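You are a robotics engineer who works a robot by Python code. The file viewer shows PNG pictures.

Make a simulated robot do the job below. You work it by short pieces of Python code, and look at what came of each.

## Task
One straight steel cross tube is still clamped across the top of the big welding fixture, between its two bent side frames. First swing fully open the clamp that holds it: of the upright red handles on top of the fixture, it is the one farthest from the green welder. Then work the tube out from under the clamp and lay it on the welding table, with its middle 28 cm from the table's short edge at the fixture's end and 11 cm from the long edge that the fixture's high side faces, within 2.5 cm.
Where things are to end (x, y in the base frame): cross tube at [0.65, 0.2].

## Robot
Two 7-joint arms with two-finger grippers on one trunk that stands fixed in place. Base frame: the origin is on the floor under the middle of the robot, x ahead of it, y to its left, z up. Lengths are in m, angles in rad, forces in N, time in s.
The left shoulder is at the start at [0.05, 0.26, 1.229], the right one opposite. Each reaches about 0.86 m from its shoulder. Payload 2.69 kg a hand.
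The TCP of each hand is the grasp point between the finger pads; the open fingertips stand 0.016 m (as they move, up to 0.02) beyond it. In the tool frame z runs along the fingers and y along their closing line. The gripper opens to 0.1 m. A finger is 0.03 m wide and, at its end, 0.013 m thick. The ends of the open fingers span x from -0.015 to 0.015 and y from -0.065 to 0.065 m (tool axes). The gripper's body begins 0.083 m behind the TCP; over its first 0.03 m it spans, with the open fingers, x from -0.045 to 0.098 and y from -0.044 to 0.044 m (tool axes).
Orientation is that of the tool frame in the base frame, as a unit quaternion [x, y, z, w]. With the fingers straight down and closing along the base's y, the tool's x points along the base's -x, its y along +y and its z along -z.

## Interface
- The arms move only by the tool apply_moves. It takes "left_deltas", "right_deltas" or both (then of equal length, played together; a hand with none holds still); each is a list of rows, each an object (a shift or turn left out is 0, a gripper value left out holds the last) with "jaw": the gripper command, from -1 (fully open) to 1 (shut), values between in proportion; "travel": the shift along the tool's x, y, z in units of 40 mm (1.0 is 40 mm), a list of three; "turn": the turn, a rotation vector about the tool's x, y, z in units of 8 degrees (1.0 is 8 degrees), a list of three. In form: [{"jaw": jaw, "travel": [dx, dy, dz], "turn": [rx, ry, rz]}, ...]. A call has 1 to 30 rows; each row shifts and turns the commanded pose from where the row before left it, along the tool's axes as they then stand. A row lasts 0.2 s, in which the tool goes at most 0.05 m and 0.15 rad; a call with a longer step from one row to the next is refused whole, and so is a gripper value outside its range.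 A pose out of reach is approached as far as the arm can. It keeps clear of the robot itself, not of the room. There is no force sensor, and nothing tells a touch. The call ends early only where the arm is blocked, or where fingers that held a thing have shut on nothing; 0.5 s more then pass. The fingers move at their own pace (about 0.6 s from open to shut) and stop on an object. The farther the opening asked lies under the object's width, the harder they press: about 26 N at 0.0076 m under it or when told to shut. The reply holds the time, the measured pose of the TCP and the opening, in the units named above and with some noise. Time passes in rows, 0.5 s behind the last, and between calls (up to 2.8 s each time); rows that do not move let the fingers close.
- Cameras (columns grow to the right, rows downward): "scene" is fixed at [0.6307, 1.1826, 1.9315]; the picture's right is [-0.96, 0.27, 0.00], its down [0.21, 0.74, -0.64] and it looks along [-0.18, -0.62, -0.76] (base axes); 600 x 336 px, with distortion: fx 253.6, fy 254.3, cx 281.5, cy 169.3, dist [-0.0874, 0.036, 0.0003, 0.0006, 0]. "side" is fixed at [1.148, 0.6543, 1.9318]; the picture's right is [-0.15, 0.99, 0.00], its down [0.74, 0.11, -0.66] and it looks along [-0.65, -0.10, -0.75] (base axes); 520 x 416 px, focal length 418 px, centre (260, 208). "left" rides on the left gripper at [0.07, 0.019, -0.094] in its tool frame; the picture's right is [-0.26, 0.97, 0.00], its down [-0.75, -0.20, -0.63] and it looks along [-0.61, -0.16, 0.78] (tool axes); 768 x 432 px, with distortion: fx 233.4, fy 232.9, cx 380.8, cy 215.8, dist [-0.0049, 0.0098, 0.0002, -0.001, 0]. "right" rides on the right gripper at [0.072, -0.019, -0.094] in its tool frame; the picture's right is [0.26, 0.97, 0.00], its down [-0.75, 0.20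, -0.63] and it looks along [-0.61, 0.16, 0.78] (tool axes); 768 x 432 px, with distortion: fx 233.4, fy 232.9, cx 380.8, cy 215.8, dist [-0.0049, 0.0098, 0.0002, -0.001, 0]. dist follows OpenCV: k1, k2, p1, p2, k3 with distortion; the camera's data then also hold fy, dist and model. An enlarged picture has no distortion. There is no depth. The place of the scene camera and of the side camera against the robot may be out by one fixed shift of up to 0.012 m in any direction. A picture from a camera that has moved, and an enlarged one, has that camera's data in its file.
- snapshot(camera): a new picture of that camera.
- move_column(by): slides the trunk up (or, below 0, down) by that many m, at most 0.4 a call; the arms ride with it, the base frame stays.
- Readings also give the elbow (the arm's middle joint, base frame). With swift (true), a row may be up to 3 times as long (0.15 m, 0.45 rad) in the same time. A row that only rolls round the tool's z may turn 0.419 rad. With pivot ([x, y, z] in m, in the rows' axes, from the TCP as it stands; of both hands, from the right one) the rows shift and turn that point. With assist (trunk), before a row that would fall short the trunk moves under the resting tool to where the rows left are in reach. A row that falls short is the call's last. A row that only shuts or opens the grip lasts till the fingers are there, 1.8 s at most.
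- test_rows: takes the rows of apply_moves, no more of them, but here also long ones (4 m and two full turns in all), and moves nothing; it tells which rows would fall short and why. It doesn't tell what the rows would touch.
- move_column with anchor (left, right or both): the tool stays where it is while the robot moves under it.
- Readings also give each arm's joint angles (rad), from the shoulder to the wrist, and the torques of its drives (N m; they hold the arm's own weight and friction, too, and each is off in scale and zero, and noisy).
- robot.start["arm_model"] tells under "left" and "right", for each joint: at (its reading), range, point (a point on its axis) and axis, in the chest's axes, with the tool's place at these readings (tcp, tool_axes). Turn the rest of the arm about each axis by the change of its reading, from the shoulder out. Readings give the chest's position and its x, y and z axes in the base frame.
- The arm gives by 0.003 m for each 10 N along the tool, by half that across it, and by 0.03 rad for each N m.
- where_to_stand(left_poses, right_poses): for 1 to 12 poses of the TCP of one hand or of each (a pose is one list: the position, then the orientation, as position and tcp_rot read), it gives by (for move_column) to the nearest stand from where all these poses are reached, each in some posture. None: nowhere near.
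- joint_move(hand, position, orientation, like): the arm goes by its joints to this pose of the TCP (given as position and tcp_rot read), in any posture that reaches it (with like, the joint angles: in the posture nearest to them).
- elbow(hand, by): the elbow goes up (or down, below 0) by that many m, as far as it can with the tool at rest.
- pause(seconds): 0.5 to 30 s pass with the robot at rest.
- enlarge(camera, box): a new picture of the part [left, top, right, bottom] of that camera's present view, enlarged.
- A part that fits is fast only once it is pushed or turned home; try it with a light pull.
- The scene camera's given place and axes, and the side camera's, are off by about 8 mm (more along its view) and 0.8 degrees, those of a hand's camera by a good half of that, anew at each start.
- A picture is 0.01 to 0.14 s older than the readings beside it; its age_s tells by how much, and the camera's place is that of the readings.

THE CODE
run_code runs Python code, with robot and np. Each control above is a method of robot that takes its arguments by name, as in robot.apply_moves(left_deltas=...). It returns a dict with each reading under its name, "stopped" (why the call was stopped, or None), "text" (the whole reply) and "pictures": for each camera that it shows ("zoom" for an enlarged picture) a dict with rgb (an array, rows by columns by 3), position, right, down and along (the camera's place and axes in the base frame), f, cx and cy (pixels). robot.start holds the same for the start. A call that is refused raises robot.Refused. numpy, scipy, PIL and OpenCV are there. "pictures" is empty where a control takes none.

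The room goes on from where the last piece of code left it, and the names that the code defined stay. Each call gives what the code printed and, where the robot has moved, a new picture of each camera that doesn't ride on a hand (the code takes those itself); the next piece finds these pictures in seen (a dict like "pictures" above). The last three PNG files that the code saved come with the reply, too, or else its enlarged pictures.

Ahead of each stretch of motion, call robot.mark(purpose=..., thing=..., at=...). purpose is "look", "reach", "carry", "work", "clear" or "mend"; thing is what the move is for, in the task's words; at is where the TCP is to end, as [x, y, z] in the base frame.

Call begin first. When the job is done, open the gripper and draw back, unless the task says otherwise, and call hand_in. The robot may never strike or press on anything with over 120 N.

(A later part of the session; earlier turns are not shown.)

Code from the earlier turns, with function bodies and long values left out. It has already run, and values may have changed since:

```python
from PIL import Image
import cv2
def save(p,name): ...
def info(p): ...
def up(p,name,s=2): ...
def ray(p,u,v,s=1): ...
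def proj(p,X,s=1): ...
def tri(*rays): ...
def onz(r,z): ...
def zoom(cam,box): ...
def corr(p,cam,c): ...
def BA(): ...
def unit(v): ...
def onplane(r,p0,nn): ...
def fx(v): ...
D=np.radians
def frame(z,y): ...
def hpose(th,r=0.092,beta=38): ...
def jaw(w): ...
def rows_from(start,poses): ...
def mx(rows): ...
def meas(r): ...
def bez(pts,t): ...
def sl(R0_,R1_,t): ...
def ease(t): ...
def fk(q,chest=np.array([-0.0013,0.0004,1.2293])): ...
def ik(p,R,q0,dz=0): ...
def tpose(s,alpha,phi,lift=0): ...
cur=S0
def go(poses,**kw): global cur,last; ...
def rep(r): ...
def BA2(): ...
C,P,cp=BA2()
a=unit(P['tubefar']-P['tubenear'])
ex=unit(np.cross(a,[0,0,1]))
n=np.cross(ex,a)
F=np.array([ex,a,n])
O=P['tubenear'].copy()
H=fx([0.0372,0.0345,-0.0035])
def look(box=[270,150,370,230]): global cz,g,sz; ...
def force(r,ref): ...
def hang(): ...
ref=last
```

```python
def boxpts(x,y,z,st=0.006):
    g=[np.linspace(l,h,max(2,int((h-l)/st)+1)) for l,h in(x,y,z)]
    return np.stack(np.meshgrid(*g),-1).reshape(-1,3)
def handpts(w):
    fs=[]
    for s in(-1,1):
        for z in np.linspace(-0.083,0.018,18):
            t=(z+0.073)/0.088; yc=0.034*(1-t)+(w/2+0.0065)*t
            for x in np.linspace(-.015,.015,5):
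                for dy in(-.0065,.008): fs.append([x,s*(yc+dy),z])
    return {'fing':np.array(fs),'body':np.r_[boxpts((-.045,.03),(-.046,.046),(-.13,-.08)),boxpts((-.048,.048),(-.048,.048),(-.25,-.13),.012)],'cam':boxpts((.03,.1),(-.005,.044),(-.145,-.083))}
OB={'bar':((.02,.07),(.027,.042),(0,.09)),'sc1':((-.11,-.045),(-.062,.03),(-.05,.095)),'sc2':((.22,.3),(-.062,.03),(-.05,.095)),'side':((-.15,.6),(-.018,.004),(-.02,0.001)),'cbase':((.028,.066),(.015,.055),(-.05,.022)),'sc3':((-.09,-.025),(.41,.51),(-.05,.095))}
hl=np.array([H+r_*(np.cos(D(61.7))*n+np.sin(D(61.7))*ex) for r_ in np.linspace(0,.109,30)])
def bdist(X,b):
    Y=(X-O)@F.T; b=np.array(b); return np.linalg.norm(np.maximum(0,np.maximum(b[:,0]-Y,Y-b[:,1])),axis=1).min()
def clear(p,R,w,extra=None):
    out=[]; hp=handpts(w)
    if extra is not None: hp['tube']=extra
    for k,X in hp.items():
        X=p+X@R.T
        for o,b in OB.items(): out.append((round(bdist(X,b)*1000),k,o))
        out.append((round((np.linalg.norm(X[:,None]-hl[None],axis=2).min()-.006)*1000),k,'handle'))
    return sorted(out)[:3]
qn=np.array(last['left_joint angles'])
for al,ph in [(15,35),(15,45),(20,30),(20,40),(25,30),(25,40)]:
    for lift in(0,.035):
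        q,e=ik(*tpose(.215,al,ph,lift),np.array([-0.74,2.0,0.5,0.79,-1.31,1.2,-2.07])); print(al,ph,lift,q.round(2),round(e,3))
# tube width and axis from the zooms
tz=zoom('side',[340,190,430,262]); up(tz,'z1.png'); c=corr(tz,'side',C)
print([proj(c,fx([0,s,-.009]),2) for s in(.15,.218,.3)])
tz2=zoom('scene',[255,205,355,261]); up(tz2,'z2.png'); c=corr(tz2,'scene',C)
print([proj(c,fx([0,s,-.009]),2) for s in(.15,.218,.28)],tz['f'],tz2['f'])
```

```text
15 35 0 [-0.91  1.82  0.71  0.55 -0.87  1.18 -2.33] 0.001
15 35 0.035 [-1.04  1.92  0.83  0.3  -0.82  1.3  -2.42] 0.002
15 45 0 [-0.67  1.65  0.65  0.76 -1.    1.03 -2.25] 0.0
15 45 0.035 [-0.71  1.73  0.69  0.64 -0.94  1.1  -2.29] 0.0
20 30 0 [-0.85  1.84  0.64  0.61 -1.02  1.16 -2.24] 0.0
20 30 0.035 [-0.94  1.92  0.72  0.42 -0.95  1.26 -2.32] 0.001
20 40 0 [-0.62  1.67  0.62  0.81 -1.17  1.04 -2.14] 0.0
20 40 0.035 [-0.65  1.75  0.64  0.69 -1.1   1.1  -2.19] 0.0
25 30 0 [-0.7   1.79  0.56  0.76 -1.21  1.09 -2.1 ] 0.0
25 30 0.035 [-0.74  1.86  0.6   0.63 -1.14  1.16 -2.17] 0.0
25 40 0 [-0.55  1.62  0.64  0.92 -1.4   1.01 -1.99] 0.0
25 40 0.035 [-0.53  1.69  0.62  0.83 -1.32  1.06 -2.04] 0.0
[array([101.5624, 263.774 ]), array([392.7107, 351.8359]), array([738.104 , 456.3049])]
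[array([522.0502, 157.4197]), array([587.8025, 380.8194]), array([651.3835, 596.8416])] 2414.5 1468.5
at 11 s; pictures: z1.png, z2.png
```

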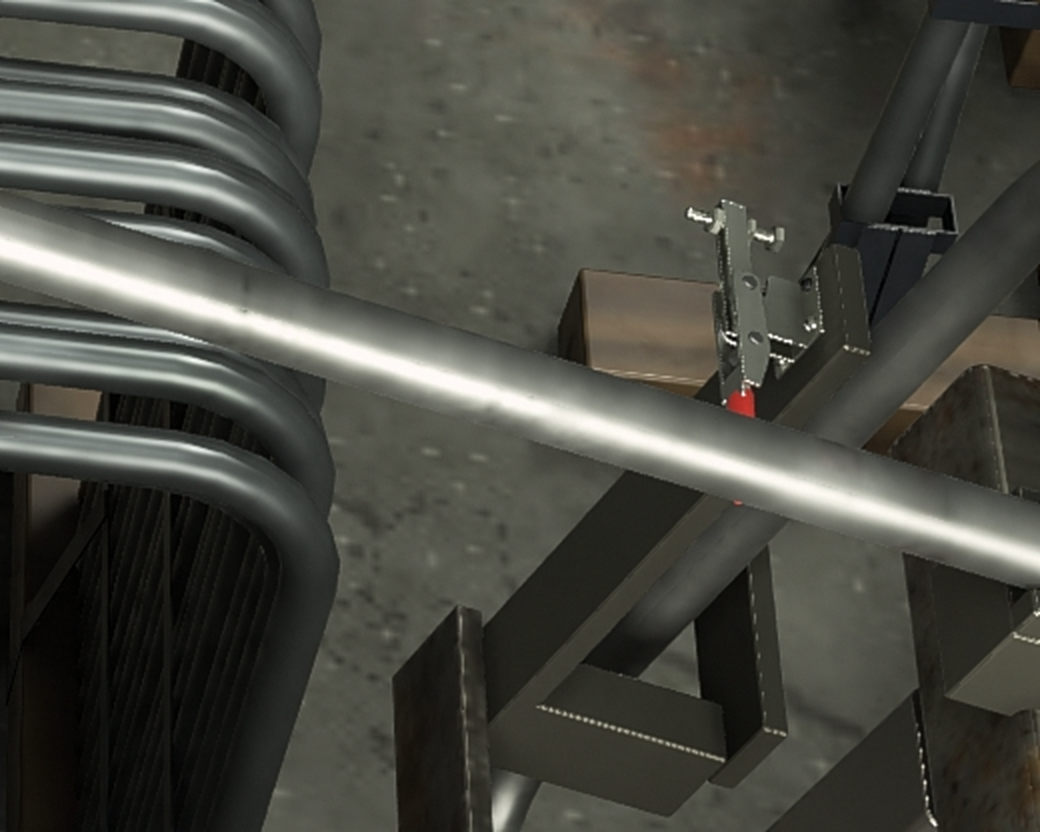

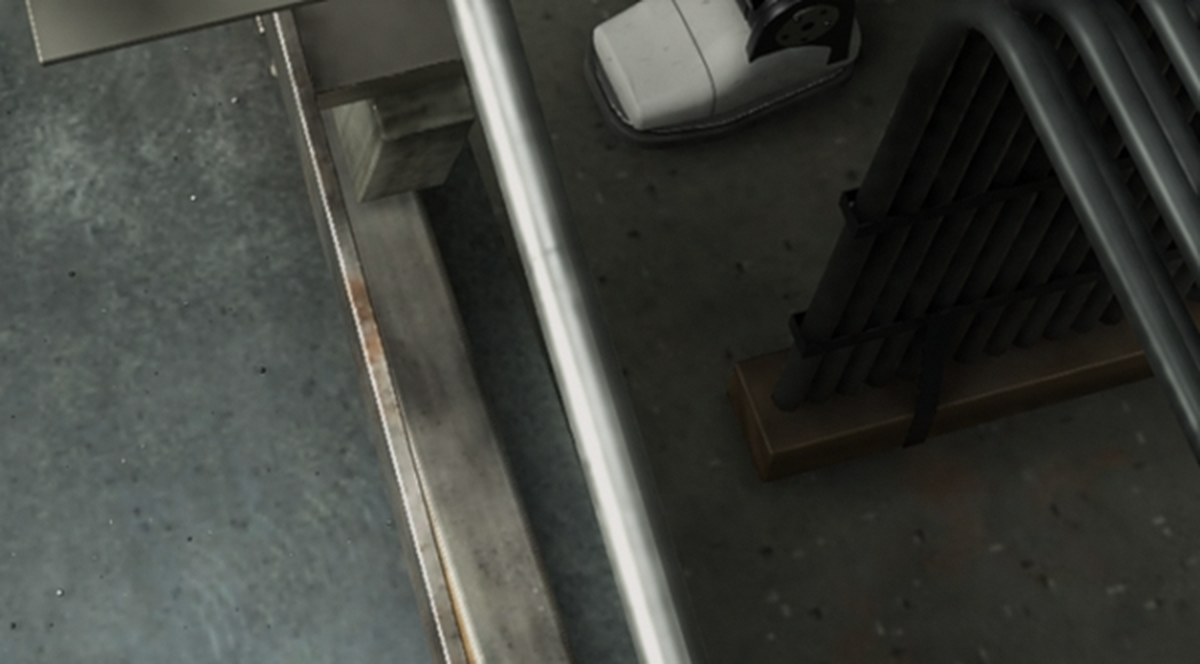

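```python
pt,Rt=tpose(.216,20,40,-0.0005); axpt=pt.copy(); pt=pt-0.005*Rt[:,2]
pre=pt-0.05*Rt[:,2]
ph_,Rh=hpose(64)[0],cur[1]; zh=Rh[:,2]
path2=[(ph_,Rh,0.034),(ph_-0.012*zh,Rh,0.042),(ph_-0.036*zh,Rh,0.048)]
s0=path2[-1][0]
N=14
cps=[s0,s0-0.085*zh,np.array([0.52,0.72,1.375]),np.array([0.40,0.82,1.29]),pre-0.05*Rt[:,2],pre]
tt=np.linspace(0,1,400); B=np.array([bez(cps,t) for t in tt]); Ls=np.r_[0,np.cumsum(np.linalg.norm(np.diff(B,axis=0),axis=1))]
for i in range(1,N+1):
    u=i/N; s=(1.25*u-0.25*u**3)*Ls[-1]
    path2.append((bez(cps,np.interp(s,Ls,tt)),sl(Rh,Rt,ease(u)),0.055))
q=qn
for p,R,w in path2:
    q,e=ik(p,R,q); print(p,q.round(2),round(e,3),clear(p,R,w))
print(clear(pt,Rt,0.05))
print(mx(rows_from(cur,path2)))
print(robot.test_rows(left_deltas=rows_from(cur,path2+[(pt,Rt,0.05),(pt+0.035*n,Rt,0.05)]))['text'])
```

```text
[0.5634 0.6749 1.2058] [-0.86  2.43  0.38  0.85 -1.38  1.37 -2.92] 0.0 [(10, 'fing', 'handle'), (11, 'fing', 'side'), (23, 'fing', 'bar')]
[0.5634 0.6678 1.2154] [-0.84  2.44  0.38  0.86 -1.38  1.39 -2.92] 0.0 [(9, 'fing', 'side'), (12, 'fing', 'handle'), (23, 'fing', 'bar')]
[0.5634 0.6534 1.2346] [-0.81  2.46  0.39  0.87 -1.38  1.43 -2.92] 0.0 [(14, 'fing', 'side'), (17, 'fing', 'handle'), (23, 'fing', 'bar')]
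[0.5592 0.643  1.2663] [-0.76  2.48  0.4   0.84 -1.35  1.49 -2.91] 0.0 [(19, 'fing', 'bar'), (41, 'fing', 'side'), (42, 'fing', 'handle')]
[0.545  0.6559 1.2938] [-0.72  2.46  0.41  0.78 -1.32  1.53 -2.92] 0.0 [(29, 'fing', 'bar'), (54, 'fing', 'handle'), (71, 'fing', 'side')]
[0.5255 0.6796 1.3076] [-0.69  2.42  0.42  0.73 -1.3   1.55 -2.91] 0.0 [(31, 'fing', 'bar'), (60, 'fing', 'handle'), (74, 'cam', 'sc1')]
[0.5047 0.7051 1.3109] [-0.65  2.36  0.42  0.69 -1.29  1.55 -2.88] 0.0 [(21, 'fing', 'bar'), (70, 'cam', 'sc1'), (73, 'fing', 'handle')]
[0.484  0.7295 1.3068] [-0.6   2.29  0.42  0.68 -1.27  1.54 -2.82] 0.0 [(22, 'fing', 'bar'), (66, 'cam', 'sc1'), (84, 'fing', 'handle')]
[0.4642 0.7517 1.2972] [-0.55  2.21  0.42  0.68 -1.26  1.52 -2.74] 0.0 [(31, 'fing', 'bar'), (62, 'cam', 'sc1'), (84, 'fing', 'sc1')]
[0.4461 0.7713 1.2834] [-0.49  2.12  0.41  0.7  -1.25  1.49 -2.65] 0.0 [(47, 'fing', 'bar'), (55, 'cam', 'sc1'), (88, 'fing', 'sc1')]
[0.4302 0.7879 1.2666] [-0.41  2.03  0.4   0.74 -1.26  1.46 -2.55] 0.0 [(41, 'cam', 'sc1'), (64, 'fing', 'bar'), (88, 'body', 'sc1')]
[0.4171 0.8015 1.2476] [-0.32  1.94  0.39  0.78 -1.29  1.42 -2.44] 0.0 [(26, 'cam', 'sc1'), (80, 'fing', 'bar'), (86, 'body', 'sc1')]
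[0.4073 0.8121 1.2272] [-0.21  1.83  0.37  0.83 -1.34  1.39 -2.33] 0.0 [(20, 'cam', 'sc1'), (85, 'body', 'sc1'), (96, 'fing', 'bar')]
[0.4015 0.8198 1.2066] [-0.09  1.73  0.36  0.88 -1.43  1.37 -2.23] 0.0 [(21, 'cam', 'sc1'), (78, 'body', 'sc1'), (97, 'cam', 'bar')]
[0.4002 0.825  1.1868] [ 0.    1.61  0.41  0.92 -1.55  1.37 -2.15] 0.0 [(22, 'cam', 'sc1'), (75, 'body', 'sc1'), (87, 'cam', 'side')]
[0.4034 0.8281 1.1694] [ 0.03  1.53  0.46  0.94 -1.63  1.36 -2.09] 0.0 [(23, 'cam', 'sc1'), (76, 'body', 'sc1'), (81, 'cam', 'side')]
[0.4105 0.8302 1.1562] [ 0.03  1.51  0.45  0.94 -1.61  1.31 -2.05] 0.0 [(24, 'cam', 'sc1'), (75, 'body', 'sc1'), (79, 'cam', 'side')]
[(41, 'cam', 'sc1'), (67, 'cam', 'cbase'), (69, 'cam', 'bar')]
(17, np.float64(0.03364615533715385), np.float64(0.16913212503976519))
every row is in reach
at 11 s; pictures: scene, side
```

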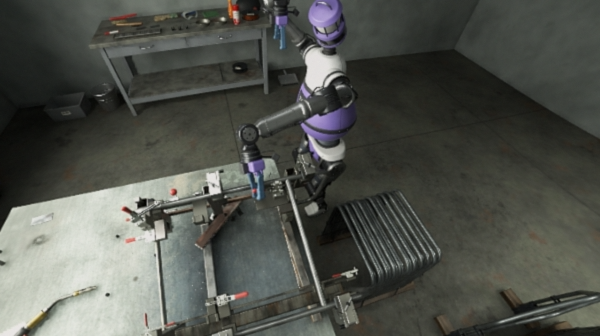

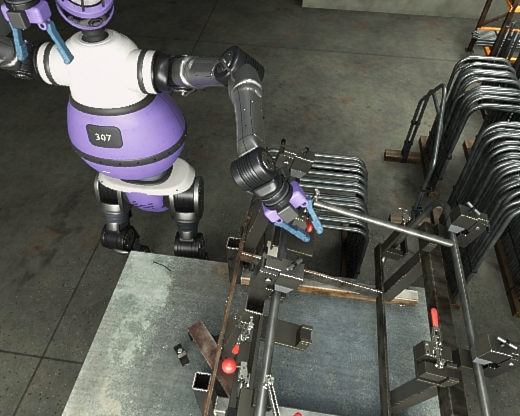

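```python
pa=[(ph_,Rh,0.032),(ph_-0.010*zh,Rh,0.036),(ph_-0.036*zh,Rh,0.04)]
N=15
cps=[s0,s0-0.085*zh,np.array([0.52,0.72,1.38]),np.array([0.42,0.835,1.29]),pre-0.03*Rt[:,2],pre]
B=np.array([bez(cps,t) for t in tt]); Ls=np.r_[0,np.cumsum(np.linalg.norm(np.diff(B,axis=0),axis=1))]
pb=[]
for i in range(1,N+1):
    u=i/N; s=(1.25*u-0.25*u**3)*Ls[-1]
    pb.append((bez(cps,np.interp(s,Ls,tt)),sl(Rh,Rt,0.5*u+0.5*ease(u)),0.05))
print(mx(rows_from(pa[-1][:2],pb)),sorted(clear(*x)[0] for x in pb)[:3])
assert mx(rows_from(pa[-1][:2],pb))[2]<0.15
t=robot.test_rows(left_deltas=rows_from(cur,pa+pb))['text']; print(t); assert 'every row' in t
robot.mark(purpose='clear',thing='red handle of the clamp',at=[float(x) for x in pa[-1][0]])
go(pa)
robot.mark(purpose='reach',thing='cross tube',at=[float(x) for x in pt])
go(pb)
print('angle',hang())
g=robot.snapshot(camera='left')['pictures']['left']; gc=corr(g,'left',C)
im=cv2.resize(g['rgb'],None,fx=2,fy=2,interpolation=cv2.INTER_CUBIC)
for s in np.linspace(0.1,0.4366,12):
    u=proj(gc,fx([0,s,-.0095]),2); cv2.circle(im,(int(u[0]),int(u[1])),3,(0,255,0),-1)
Image.fromarray(im).save('z1.png')
up(zoom('side',[270,140,410,252]),'z2.png'); up(zoom('scene',[230,150,370,240]),'z3.png')
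```

```text
(15, np.float64(0.031133509314856776), np.float64(0.13910716805403364)) [(19, 'fing', 'bar'), (22, 'cam', 'sc1'), (24, 'cam', 'sc1')]
every row is in reach
t 12.2 stop None pos [0.5642 0.6523 1.2346] err mm [ 0.8 -1.1 -0. ] rot err deg [ 0.28 -0.04 -0.04] w 0.0395
 q [-0.798, 2.463, 0.377, 0.887, -1.375, 1.426, -2.911] tau [19.97, 12.95, 4.55, -3.74, -0.7, 0.07, -0.1] elbow [0.2477, 0.4615, 1.3985] chest [0.0002, -0.0009, 1.2289]
t 15.5 stop None pos [0.4103 0.8289 1.1547] err mm [-0.2 -1.3 -1.5] rot err deg [-0.12  0.24 -0.13] w 0.0495
 q [-0.063, 1.517, 0.515, 0.939, -1.597, 1.302, -2.046] tau [7.11, 30.32, 7.2, 1.44, 0.38, -0.86, 0.01] elbow [0.0688, 0.5886, 1.2212] chest [-0.0002, 0.0012, 1.2305]
angle 61.707044722593096
at 15 s; pictures: scene, side, z1.png, z2.png, z3.png
```

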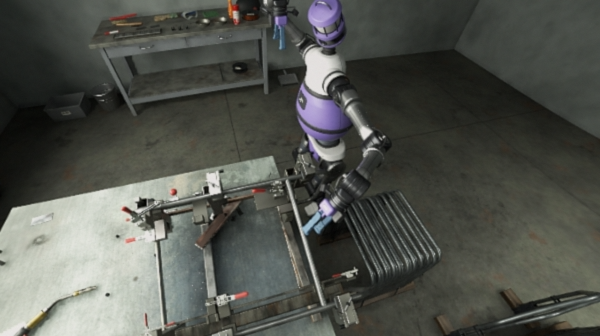

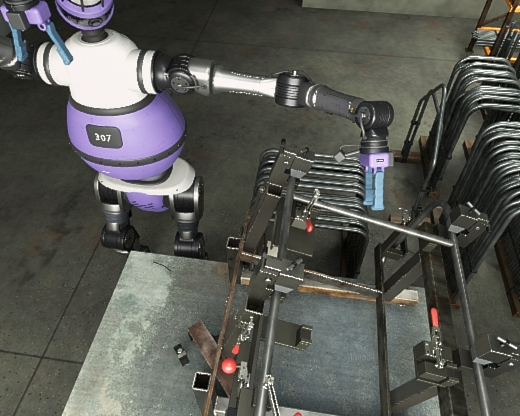

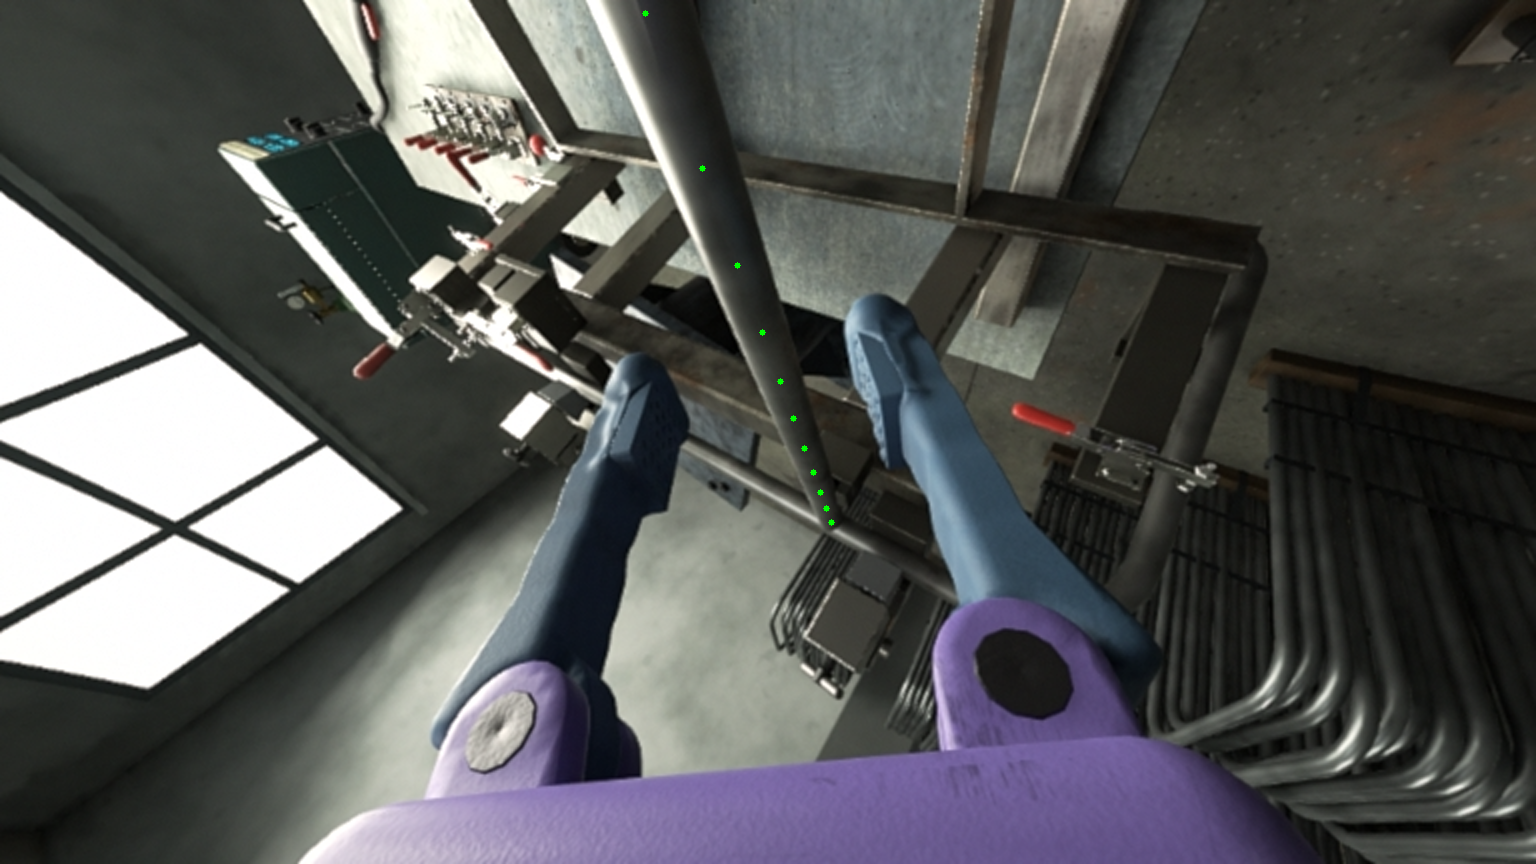

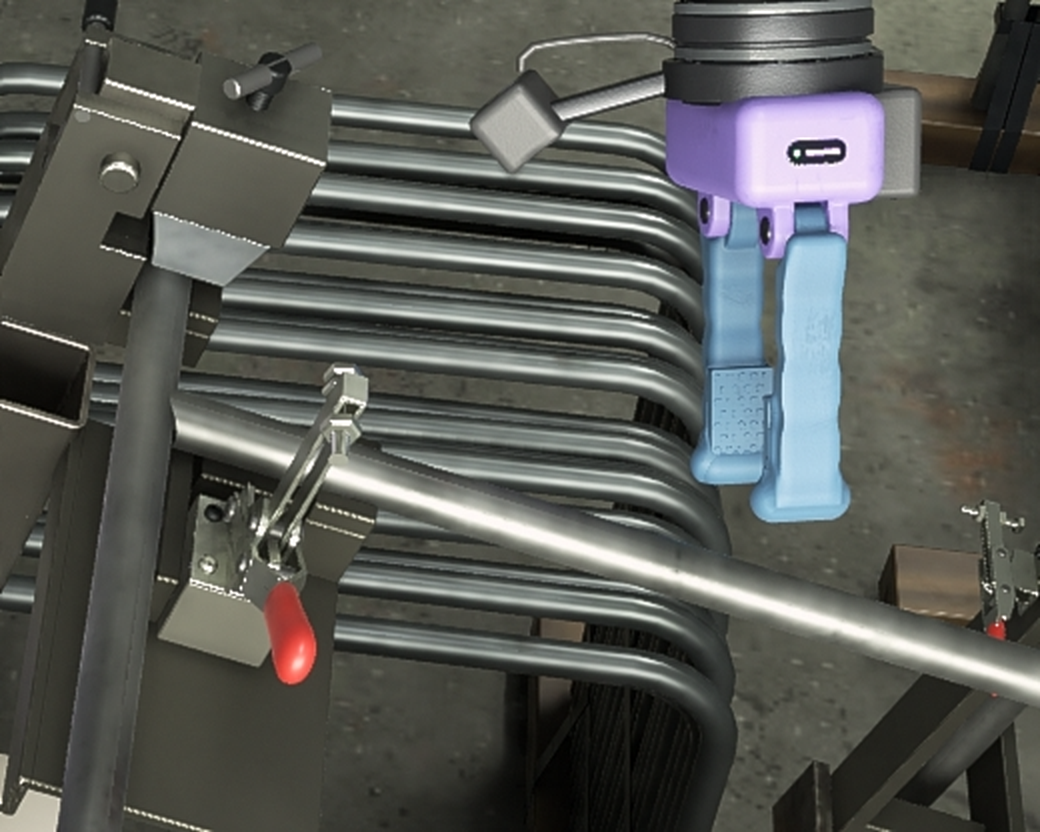

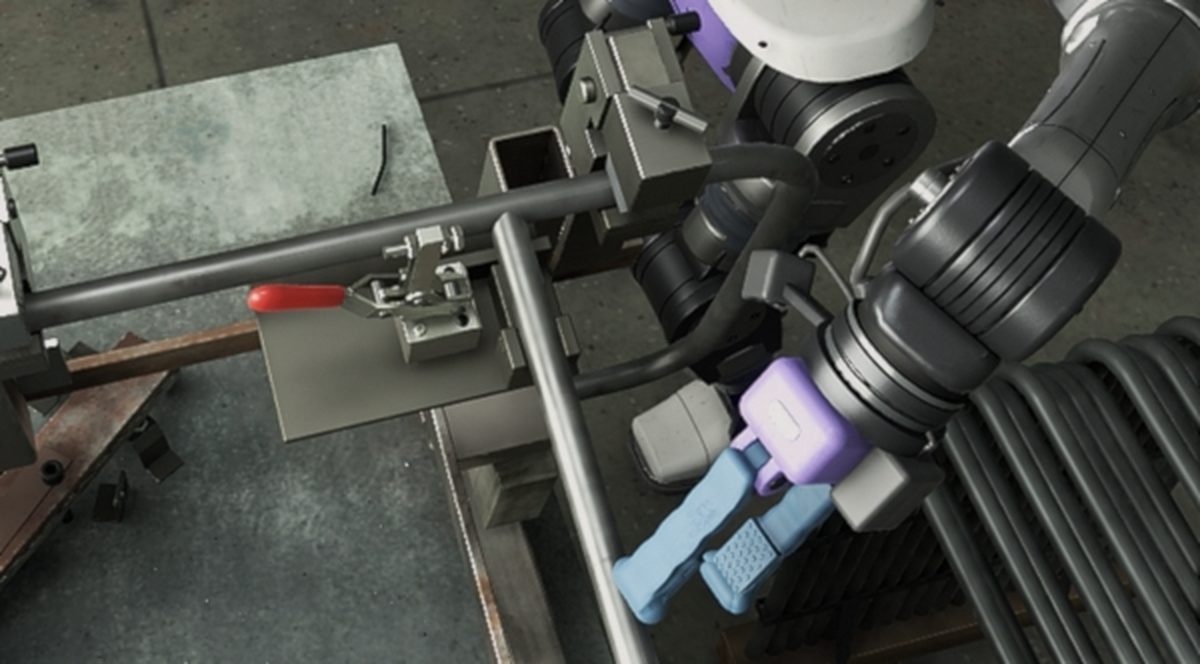

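```python
e1=zoom('side',[275,180,325,220]); up(e1,'z1.png')
e2=zoom('left',[375,220,465,285]); up(e2,'z2.png')
e3=zoom('side',[415,220,470,264]); up(e3,'z3.png')
print(e1['f'],e2['f'],e3['f'])
```

```text
4346.1 1559.6 3951.0
at 15 s; pictures: z1.png, z2.png, z3.png
```

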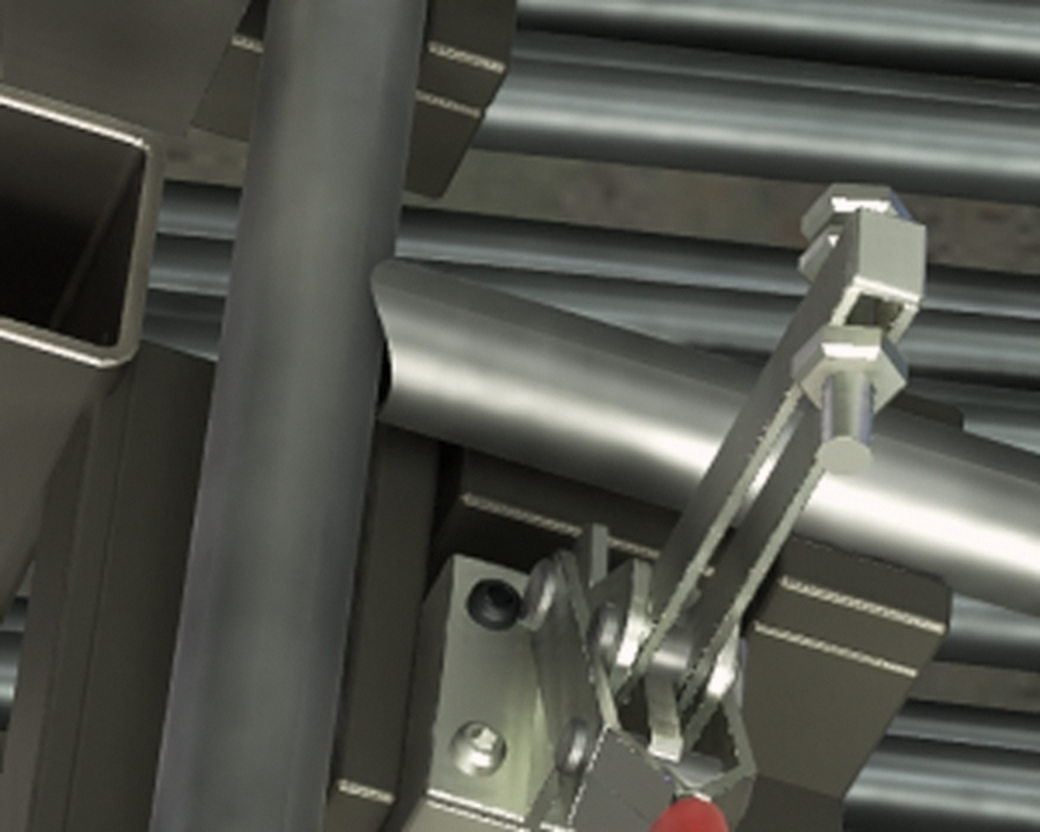

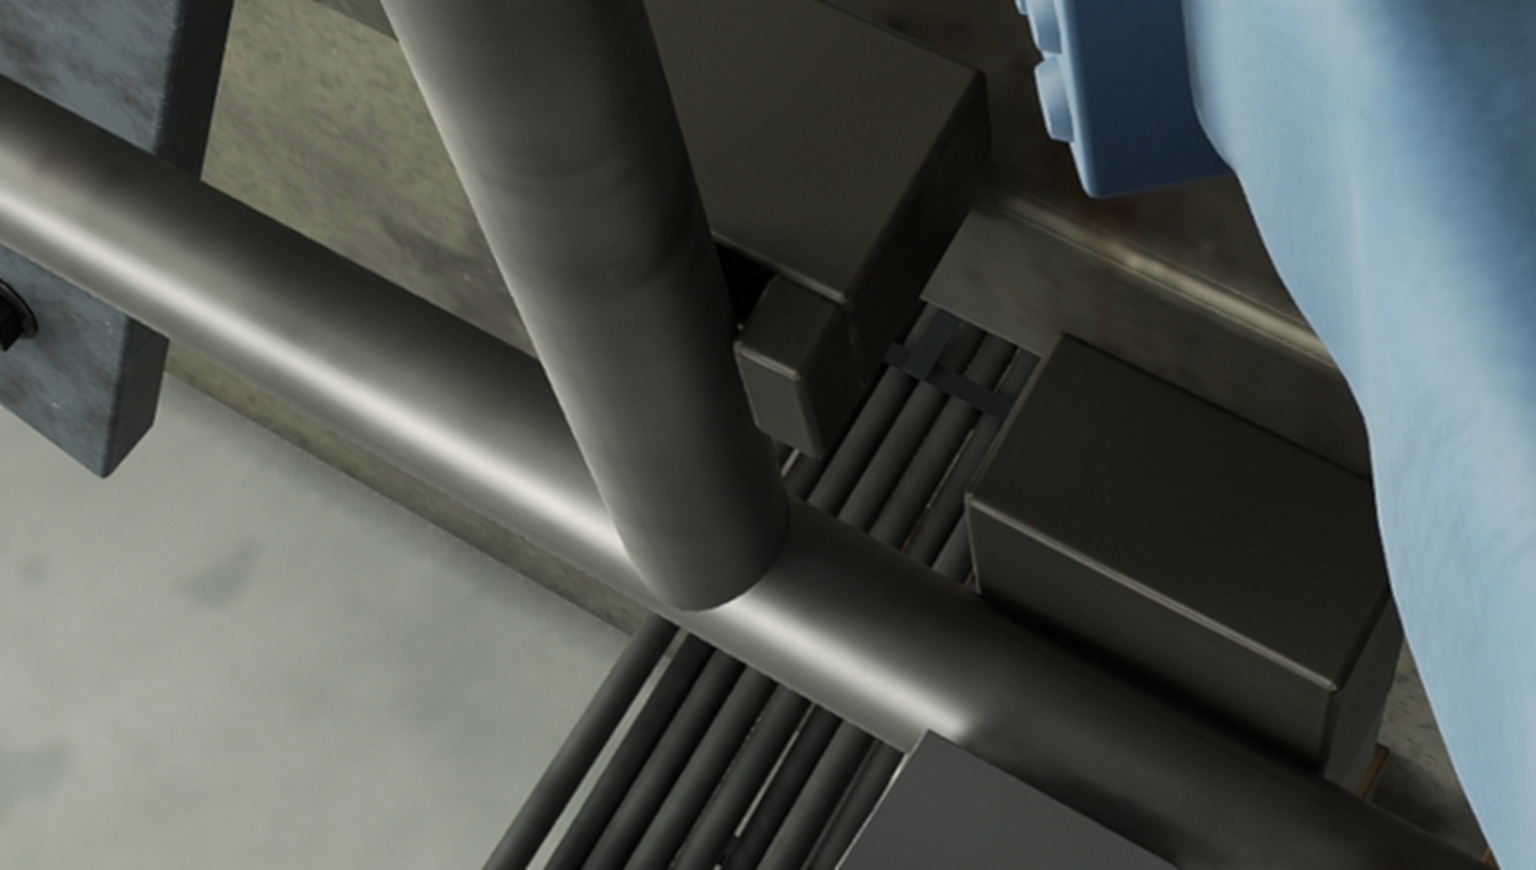

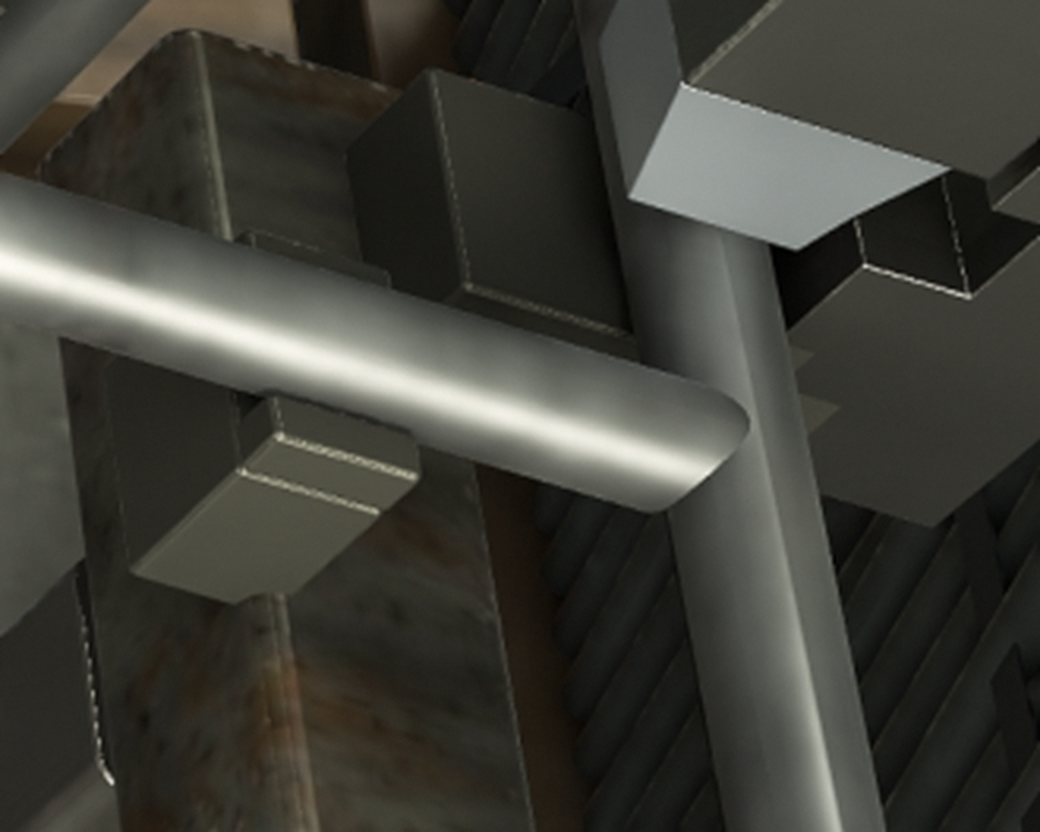

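```python
p0=cur[0]
go([(p0+(pt-p0)*ease(i/4),Rt,w) for i,w in zip(range(1,5),[.05,.05,.046,.04])]+[(pt,Rt,0.0)])
ref=last; grip0=last
gg0=zoom('left',[280,100,480,280]); up(gg0,'z1.png')
assert 0.008<last['left_grip_width']<0.025
robot.mark(purpose='work',thing='cross tube',at=[float(x) for x in pt+0.035*n])
go([(pt+h*n,Rt,0.0) for h in(.003,.006,.01)])
print(force(last,ref))
up(zoom('side',[270,165,356,234]),'z2.png'); up(zoom('side',[415,220,470,264]),'z3.png')
```

```text
t 17.3 stop None pos [0.4413 0.8358 1.1175] err mm [ 0.6 -1.3  0.6] rot err deg [0.18 0.09 0.06] w 0.0172
 q [-0.391, 1.698, 0.321, 0.824, -1.098, 1.011, -2.149] tau [8.34, 26.66, 6.58, -0.86, -0.01, -0.11, -0.01] elbow [0.086, 0.5863, 1.2657] chest [-0.0001, 0.0008, 1.2305]
t 18.4 stop None pos [0.4401 0.8396 1.1253] err mm [-0.6 -0.2 -1.3] rot err deg [ 0.1   0.34 -0.04] w 0.0172
 q [-0.415, 1.721, 0.328, 0.796, -1.065, 1.025, -2.164] tau [9.93, 30.61, 8.55, -1.24, 0.59, -0.95, -0.08] elbow [0.0916, 0.5869, 1.2739] chest [-0.0001, 0.0011, 1.2304]
[1.9 0.6 5.4]
at 18 s; pictures: scene, side, z1.png, z2.png, z3.png
```

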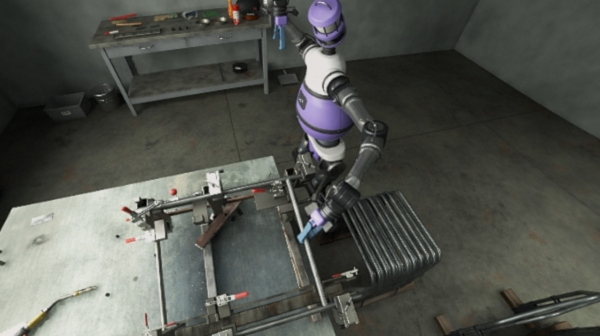

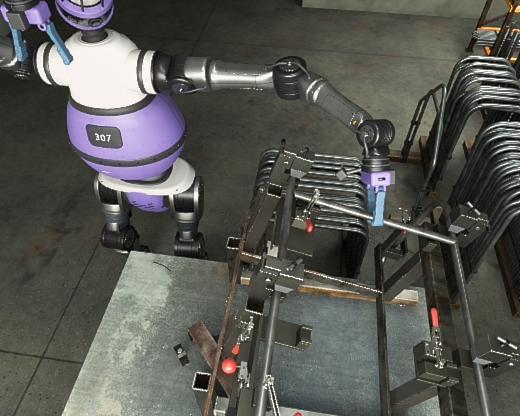

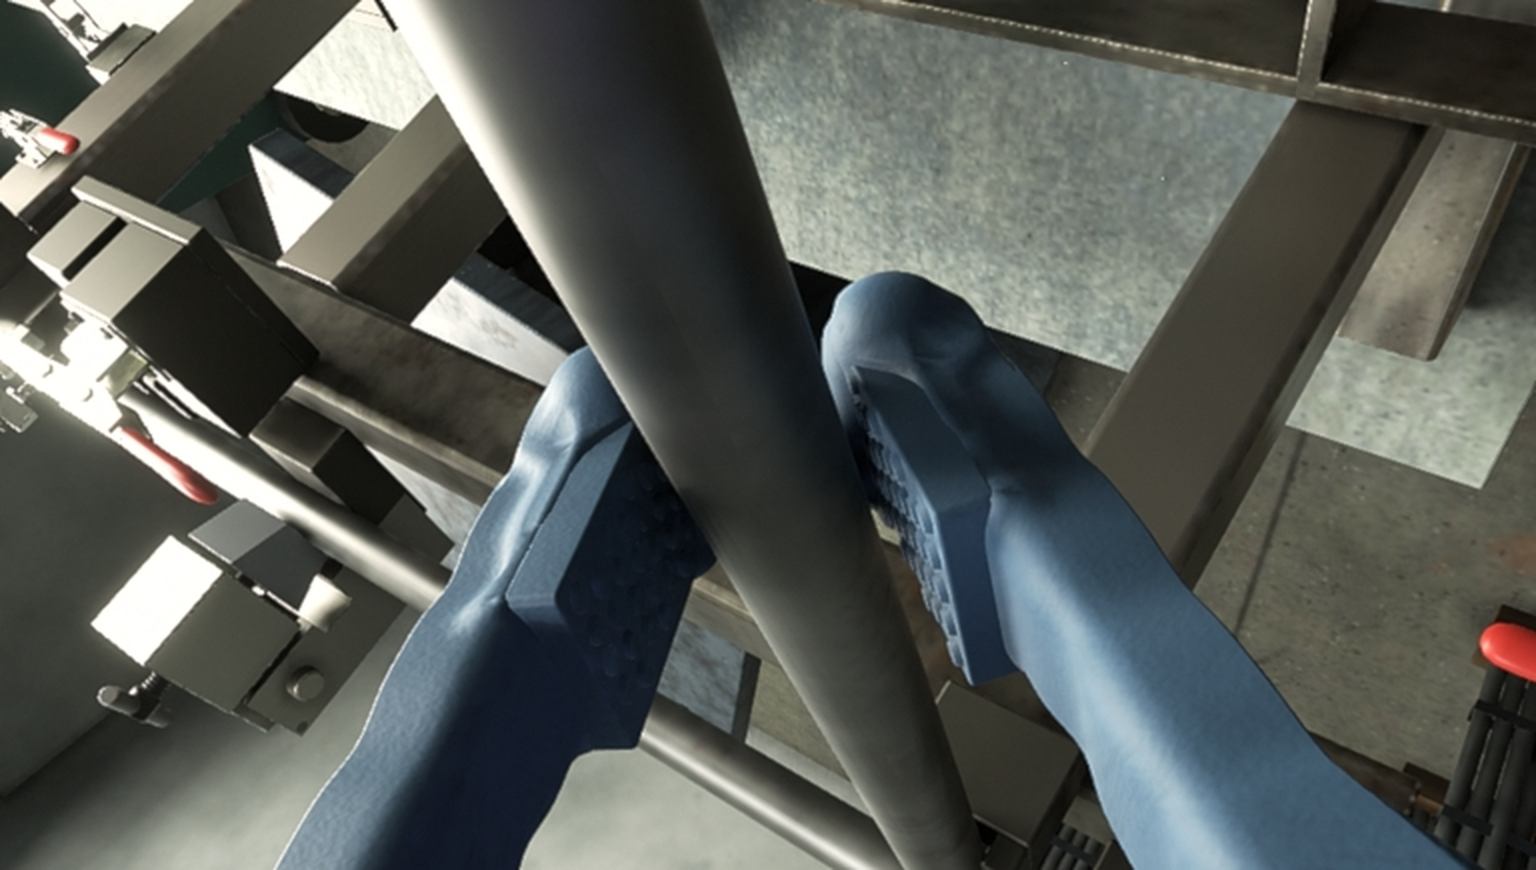

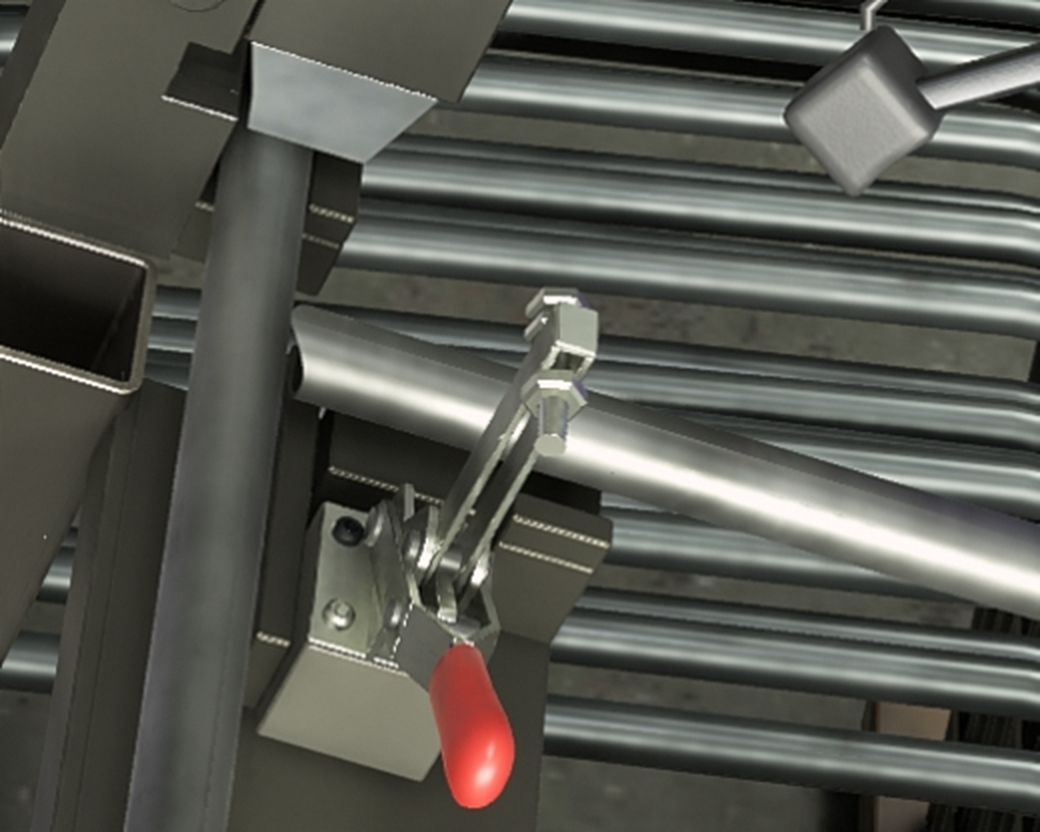

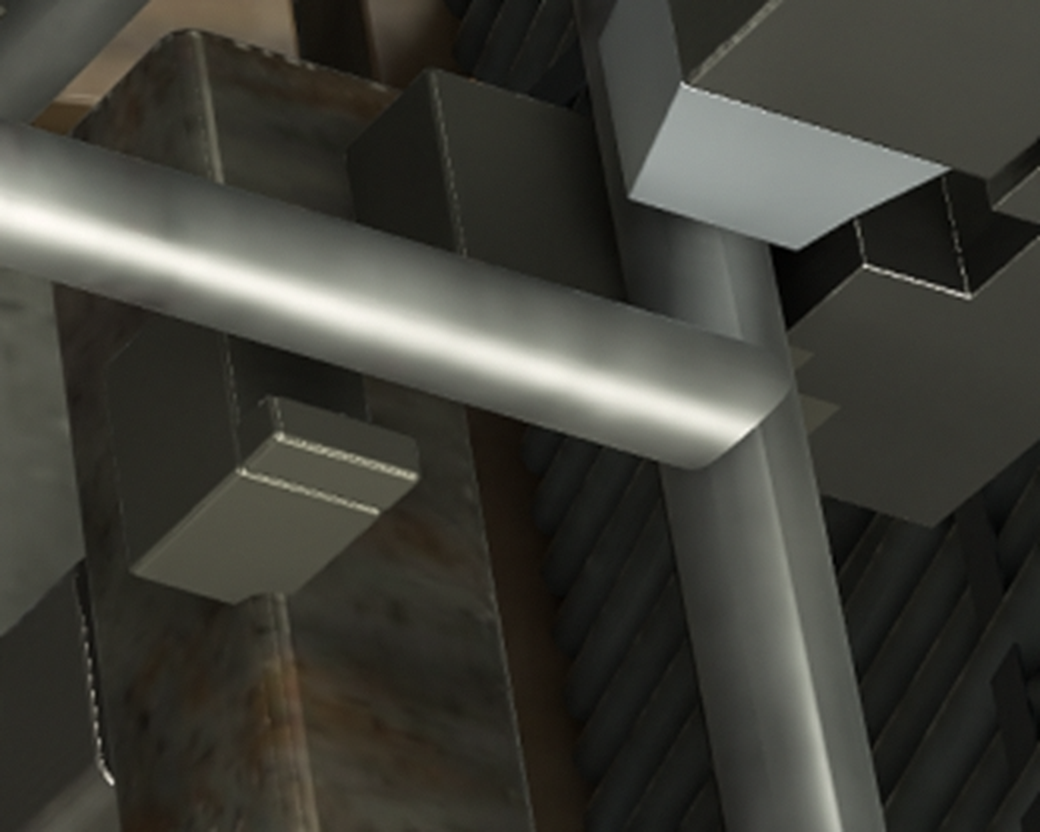

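```python
from scipy.interpolate import PchipInterpolator, CubicSpline
pG,RG=meas(grip0)
tm=RG.T@(fx([0,.2183,-.0095])-pG); td=RG.T@a; print(tm,td)
sd=corr(robot.start['pictures']['side'],'side',C); sc=corr(robot.start['pictures']['scene'],'scene',C)
print('ball',tri(ray(sd,229,366),ray(sc,173,192)))
print('side handle',tri(ray(cp['L0'],930,558,2),ray(cp['R0'],866,584,2)))
ZT=P['corner'][2]
tubepts=np.array([tm+s*td for s in np.linspace(-.22,.22,60)])
def cpose(mid,yaw,pitch,phi,al=20):
    d=np.array([np.cos(D(pitch))*np.cos(D(yaw)),np.cos(D(pitch))*np.sin(D(yaw)),np.sin(D(pitch))])
    e=unit(np.cross(d,[0,0,1])); nn=np.cross(e,d)
    z=np.sin(D(al))*d+np.cos(D(al))*(-np.cos(D(phi))*nn+np.sin(D(phi))*e)
    R=frame(z,-np.cross(z,d)); return np.array(mid)-R@tm,R
m0=cur[0]+cur[1]@tm; yaw0=np.degrees(np.arctan2(a[1],a[0])); pit0=np.degrees(np.arcsin(a[2]))
K=np.array([
[0,*m0,yaw0,pit0,40],
[2,*(m0+0.026*n),yaw0,pit0,40],
[5,0.442,0.825,1.225,90,-13,38],
[8,0.442,0.745,1.315,90,-7,31],
[11,0.452,0.63,1.36,85,-2,23],
[14,0.485,0.51,1.355,70,0,15],
[17,0.53,0.40,1.315,51,0,8],
[20,0.578,0.305,1.24,31,0,3],
[23,0.618,0.24,1.13,13,0,0],
[26,0.642,0.208,1.0,3,0,0],
[28,0.649,0.20,0.91,0,0,0],
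[30,0.65,0.198,0.83,0,0,0]])
sp=PchipInterpolator(K[:,0],K[:,1:])
path3=[(*cpose(v[:3],*v[3:]),0.0) for v in sp(np.arange(1,31))]
q=np.array(last['left_joint angles'])
fin=[(*cpose([.65,.198,z],0,0,0),0.0) for z in(.78,ZT+.016)]
for p,R,w in path3+fin:
    q,e=ik(p,R,q); print(p,q.round(2),round(e,3),fk(q)[2][3][0].round(2),clear(p,R,.018,tubepts)[:2])
print(mx(rows_from(cur,path3)))
print(robot.test_rows(left_deltas=rows_from(cur,path3))['text'])
print(robot.test_rows(left_deltas=rows_from(cur,path3[:28]+fin))['text'])
```

```text
[-0.0036  0.0006  0.006 ] [-0.9386  0.0009  0.3451]
ball (array([0.8655, 0.5547, 1.1464]), [0.0007, 0.0007])
side handle (array([1.098 , 0.4704, 0.9065]), [0.0004, 0.0004])
[0.4407 0.8453 1.1368] [-0.49  1.76  0.36  0.73 -0.98  1.04 -2.21] 0.0 [0.1  0.58 1.28] [(11, 'tube', 'side'), (21, 'tube', 'bar')]
[0.4407 0.8467 1.1517] [-0.5   1.79  0.37  0.7  -0.97  1.07 -2.21] 0.0 [0.1  0.58 1.29] [(21, 'tube', 'bar'), (25, 'tube', 'sc3')]
[0.4404 0.8428 1.1731] [-0.44  1.81  0.36  0.7  -1.01  1.11 -2.19] 0.0 [0.1  0.58 1.3 ] [(21, 'tube', 'bar'), (24, 'tube', 'sc3')]
[0.4399 0.8332 1.201 ] [-0.33  1.83  0.32  0.75 -1.08  1.15 -2.13] 0.0 [0.1  0.58 1.31] [(21, 'tube', 'bar'), (24, 'cam', 'sc1')]
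[0.4397 0.8206 1.23  ] [-0.24  1.86  0.29  0.8  -1.14  1.2  -2.08] 0.0 [0.09 0.58 1.32] [(17, 'cam', 'sc1'), (22, 'tube', 'bar')]
[0.4398 0.8009 1.2612] [-0.16  1.9   0.26  0.86 -1.2   1.24 -2.01] 0.0 [0.09 0.57 1.34] [(29, 'cam', 'sc1'), (31, 'tube', 'bar')]
[0.44   0.7721 1.2938] [-0.09  1.96  0.23  0.96 -1.25  1.3  -1.93] 0.0 [0.08 0.56 1.36] [(50, 'tube', 'bar'), (51, 'cam', 'sc1')]
[0.4402 0.7401 1.3198] [-0.04  2.02  0.21  1.05 -1.27  1.35 -1.85] 0.0 [0.07 0.56 1.38] [(57, 'fing', 'bar'), (59, 'fing', 'sc1')]
[0.4418 0.7049 1.3402] [-0.02  2.08  0.21  1.13 -1.28  1.4  -1.79] 0.0 [0.07 0.55 1.39] [(59, 'fing', 'sc1'), (62, 'fing', 'bar')]
[0.4455 0.6651 1.3574] [-0.02  2.15  0.23  1.21 -1.26  1.44 -1.74] 0.0 [0.07 0.53 1.41] [(65, 'fing', 'sc1'), (79, 'fing', 'bar')]
[0.4504 0.6248 1.3645] [-0.03  2.2   0.25  1.28 -1.24  1.47 -1.7 ] 0.0 [0.07 0.52 1.43] [(65, 'fing', 'sc1'), (90, 'tube', 'sc1')]
[0.4582 0.5849 1.3639] [-0.06  2.25  0.29  1.35 -1.2   1.48 -1.68] 0.0 [0.08 0.51 1.44] [(68, 'fing', 'sc1'), (95, 'tube', 'sc1')]
[0.4699 0.5444 1.3621] [-0.1   2.3   0.34  1.39 -1.16  1.48 -1.7 ] 0.0 [0.09 0.5  1.45] [(86, 'fing', 'sc1'), (97, 'tube', 'bar')]
[0.4826 0.5051 1.3595] [-0.16  2.35  0.39  1.42 -1.12  1.48 -1.74] 0.0 [0.1  0.49 1.46] [(101, 'tube', 'bar'), (113, 'fing', 'sc1')]
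[0.4961 0.4673 1.3517] [-0.22  2.39  0.45  1.43 -1.08  1.47 -1.77] 0.0 [0.12 0.48 1.47] [(102, 'tube', 'sc2'), (118, 'tube', 'bar')]
[0.5112 0.4306 1.3369] [-0.29  2.44  0.49  1.46 -1.05  1.44 -1.81] 0.0 [0.14 0.47 1.47] [(58, 'tube', 'sc2'), (134, 'tube', 'handle')]
[0.5266 0.3958 1.3195] [-0.36  2.48  0.54  1.47 -1.03  1.4  -1.86] 0.0 [0.16 0.45 1.47] [(37, 'tube', 'sc2'), (136, 'tube', 'side')]
[0.5423 0.3621 1.2989] [-0.43  2.52  0.59  1.48 -1.02  1.36 -1.91] 0.0 [0.18 0.44 1.47] [(76, 'tube', 'sc2'), (144, 'tube', 'side')]
[0.5584 0.33   1.2733] [-0.51  2.57  0.63  1.49 -1.03  1.3  -1.96] 0.0 [0.2  0.43 1.47] [(120, 'tube', 'sc2'), (169, 'tube', 'side')]
[0.5735 0.3019 1.2445] [-0.63  2.57  0.74  1.49 -1.11  1.29 -1.99] 0.0 [0.23 0.43 1.45] [(161, 'tube', 'sc2'), (203, 'tube', 'side')]
[0.5879 0.2772 1.2116] [-0.76  2.57  0.84  1.49 -1.2   1.27 -2.02] 0.0 [0.25 0.43 1.43] [(202, 'tube', 'sc2'), (241, 'tube', 'side')]
[0.6014 0.2553 1.174 ] [-0.9   2.57  0.95  1.49 -1.3   1.25 -2.06] 0.0 [0.28 0.43 1.4 ] [(244, 'tube', 'sc2'), (280, 'fing', 'sc2')]
[0.6128 0.2382 1.1345] [-1.03  2.57  1.04  1.48 -1.41  1.23 -2.09] 0.0 [0.3  0.43 1.37] [(283, 'tube', 'sc2'), (287, 'body', 'sc2')]
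[0.6223 0.2252 1.0929] [-1.15  2.57  1.1   1.48 -1.5   1.19 -2.12] 0.02 [0.31 0.43 1.34] [(290, 'body', 'sc2'), (300, 'fing', 'sc2')]
[0.6305 0.2145 1.049 ] [-1.15  2.57  0.98  1.52 -1.5   1.02 -2.14] 0.187 [0.31 0.43 1.34] [(298, 'body', 'sc2'), (306, 'fing', 'sc2')]
[0.6366 0.2071 1.0045] [-1.15  2.57  0.87  1.57 -1.51  0.87 -2.14] 0.379 [0.31 0.43 1.33] [(305, 'body', 'sc2'), (317, 'fing', 'sc2')]
[0.641  0.2023 0.959 ] [-1.15  2.57  0.77  1.61 -1.54  0.73 -2.13] 0.6 [0.31 0.43 1.33] [(311, 'body', 'sc2'), (332, 'body', 'sc1')]
[0.6436 0.1994 0.9145] [-1.15  2.57  0.68  1.64 -1.58  0.62 -2.09] 0.843 [0.31 0.43 1.33] [(315, 'body', 'sc2'), (332, 'body', 'sc1')]
[0.6443 0.198  0.8732] [-1.15  2.57  0.61  1.67 -1.63  0.53 -2.03] 1.088 [0.31 0.43 1.33] [(319, 'body', 'sc2'), (338, 'body', 'sc1')]
[0.6446 0.1974 0.8345] [-1.15  2.57  0.55  1.7  -1.69  0.46 -1.98] 1.336 [0.31 0.43 1.33] [(325, 'body', 'sc2'), (347, 'body', 'sc1')]
[0.6446 0.1974 0.7845] [-1.15  2.57  0.48  1.73 -1.77  0.39 -1.9 ] 1.68 [0.31 0.43 1.33] [(338, 'body', 'sc2'), (364, 'body', 'sc1')]
[0.6446 0.1974 0.7363] [-1.15  2.57  0.42  1.75 -1.85  0.33 -1.81] 2.036 [0.31 0.43 1.33] [(357, 'body', 'sc2'), (386, 'body', 'sc1')]
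(30, np.float64(0.045954134833482735), np.float64(0.1220261791676542))
left hand would fall short: row 25, 26, 27, 28, 29, 30 (row 25: joint 1, 2 at its end (1 is at the shoulder); short by 0.043 m and 0.052 rad; another posture of the arm reaches the last pose; with assist the robot looks for a place from which the rows are in reach)
left hand would fall short: row 25, 26, 27, 28, 29, 30 (row 25: joint 1, 2 at its end (1 is at the shoulder); short by 0.043 m and 0.052 rad; another posture of the arm reaches the last pose; with assist the robot looks for a place from which the rows are in reach)
at 18 s; pictures: scene, side
```

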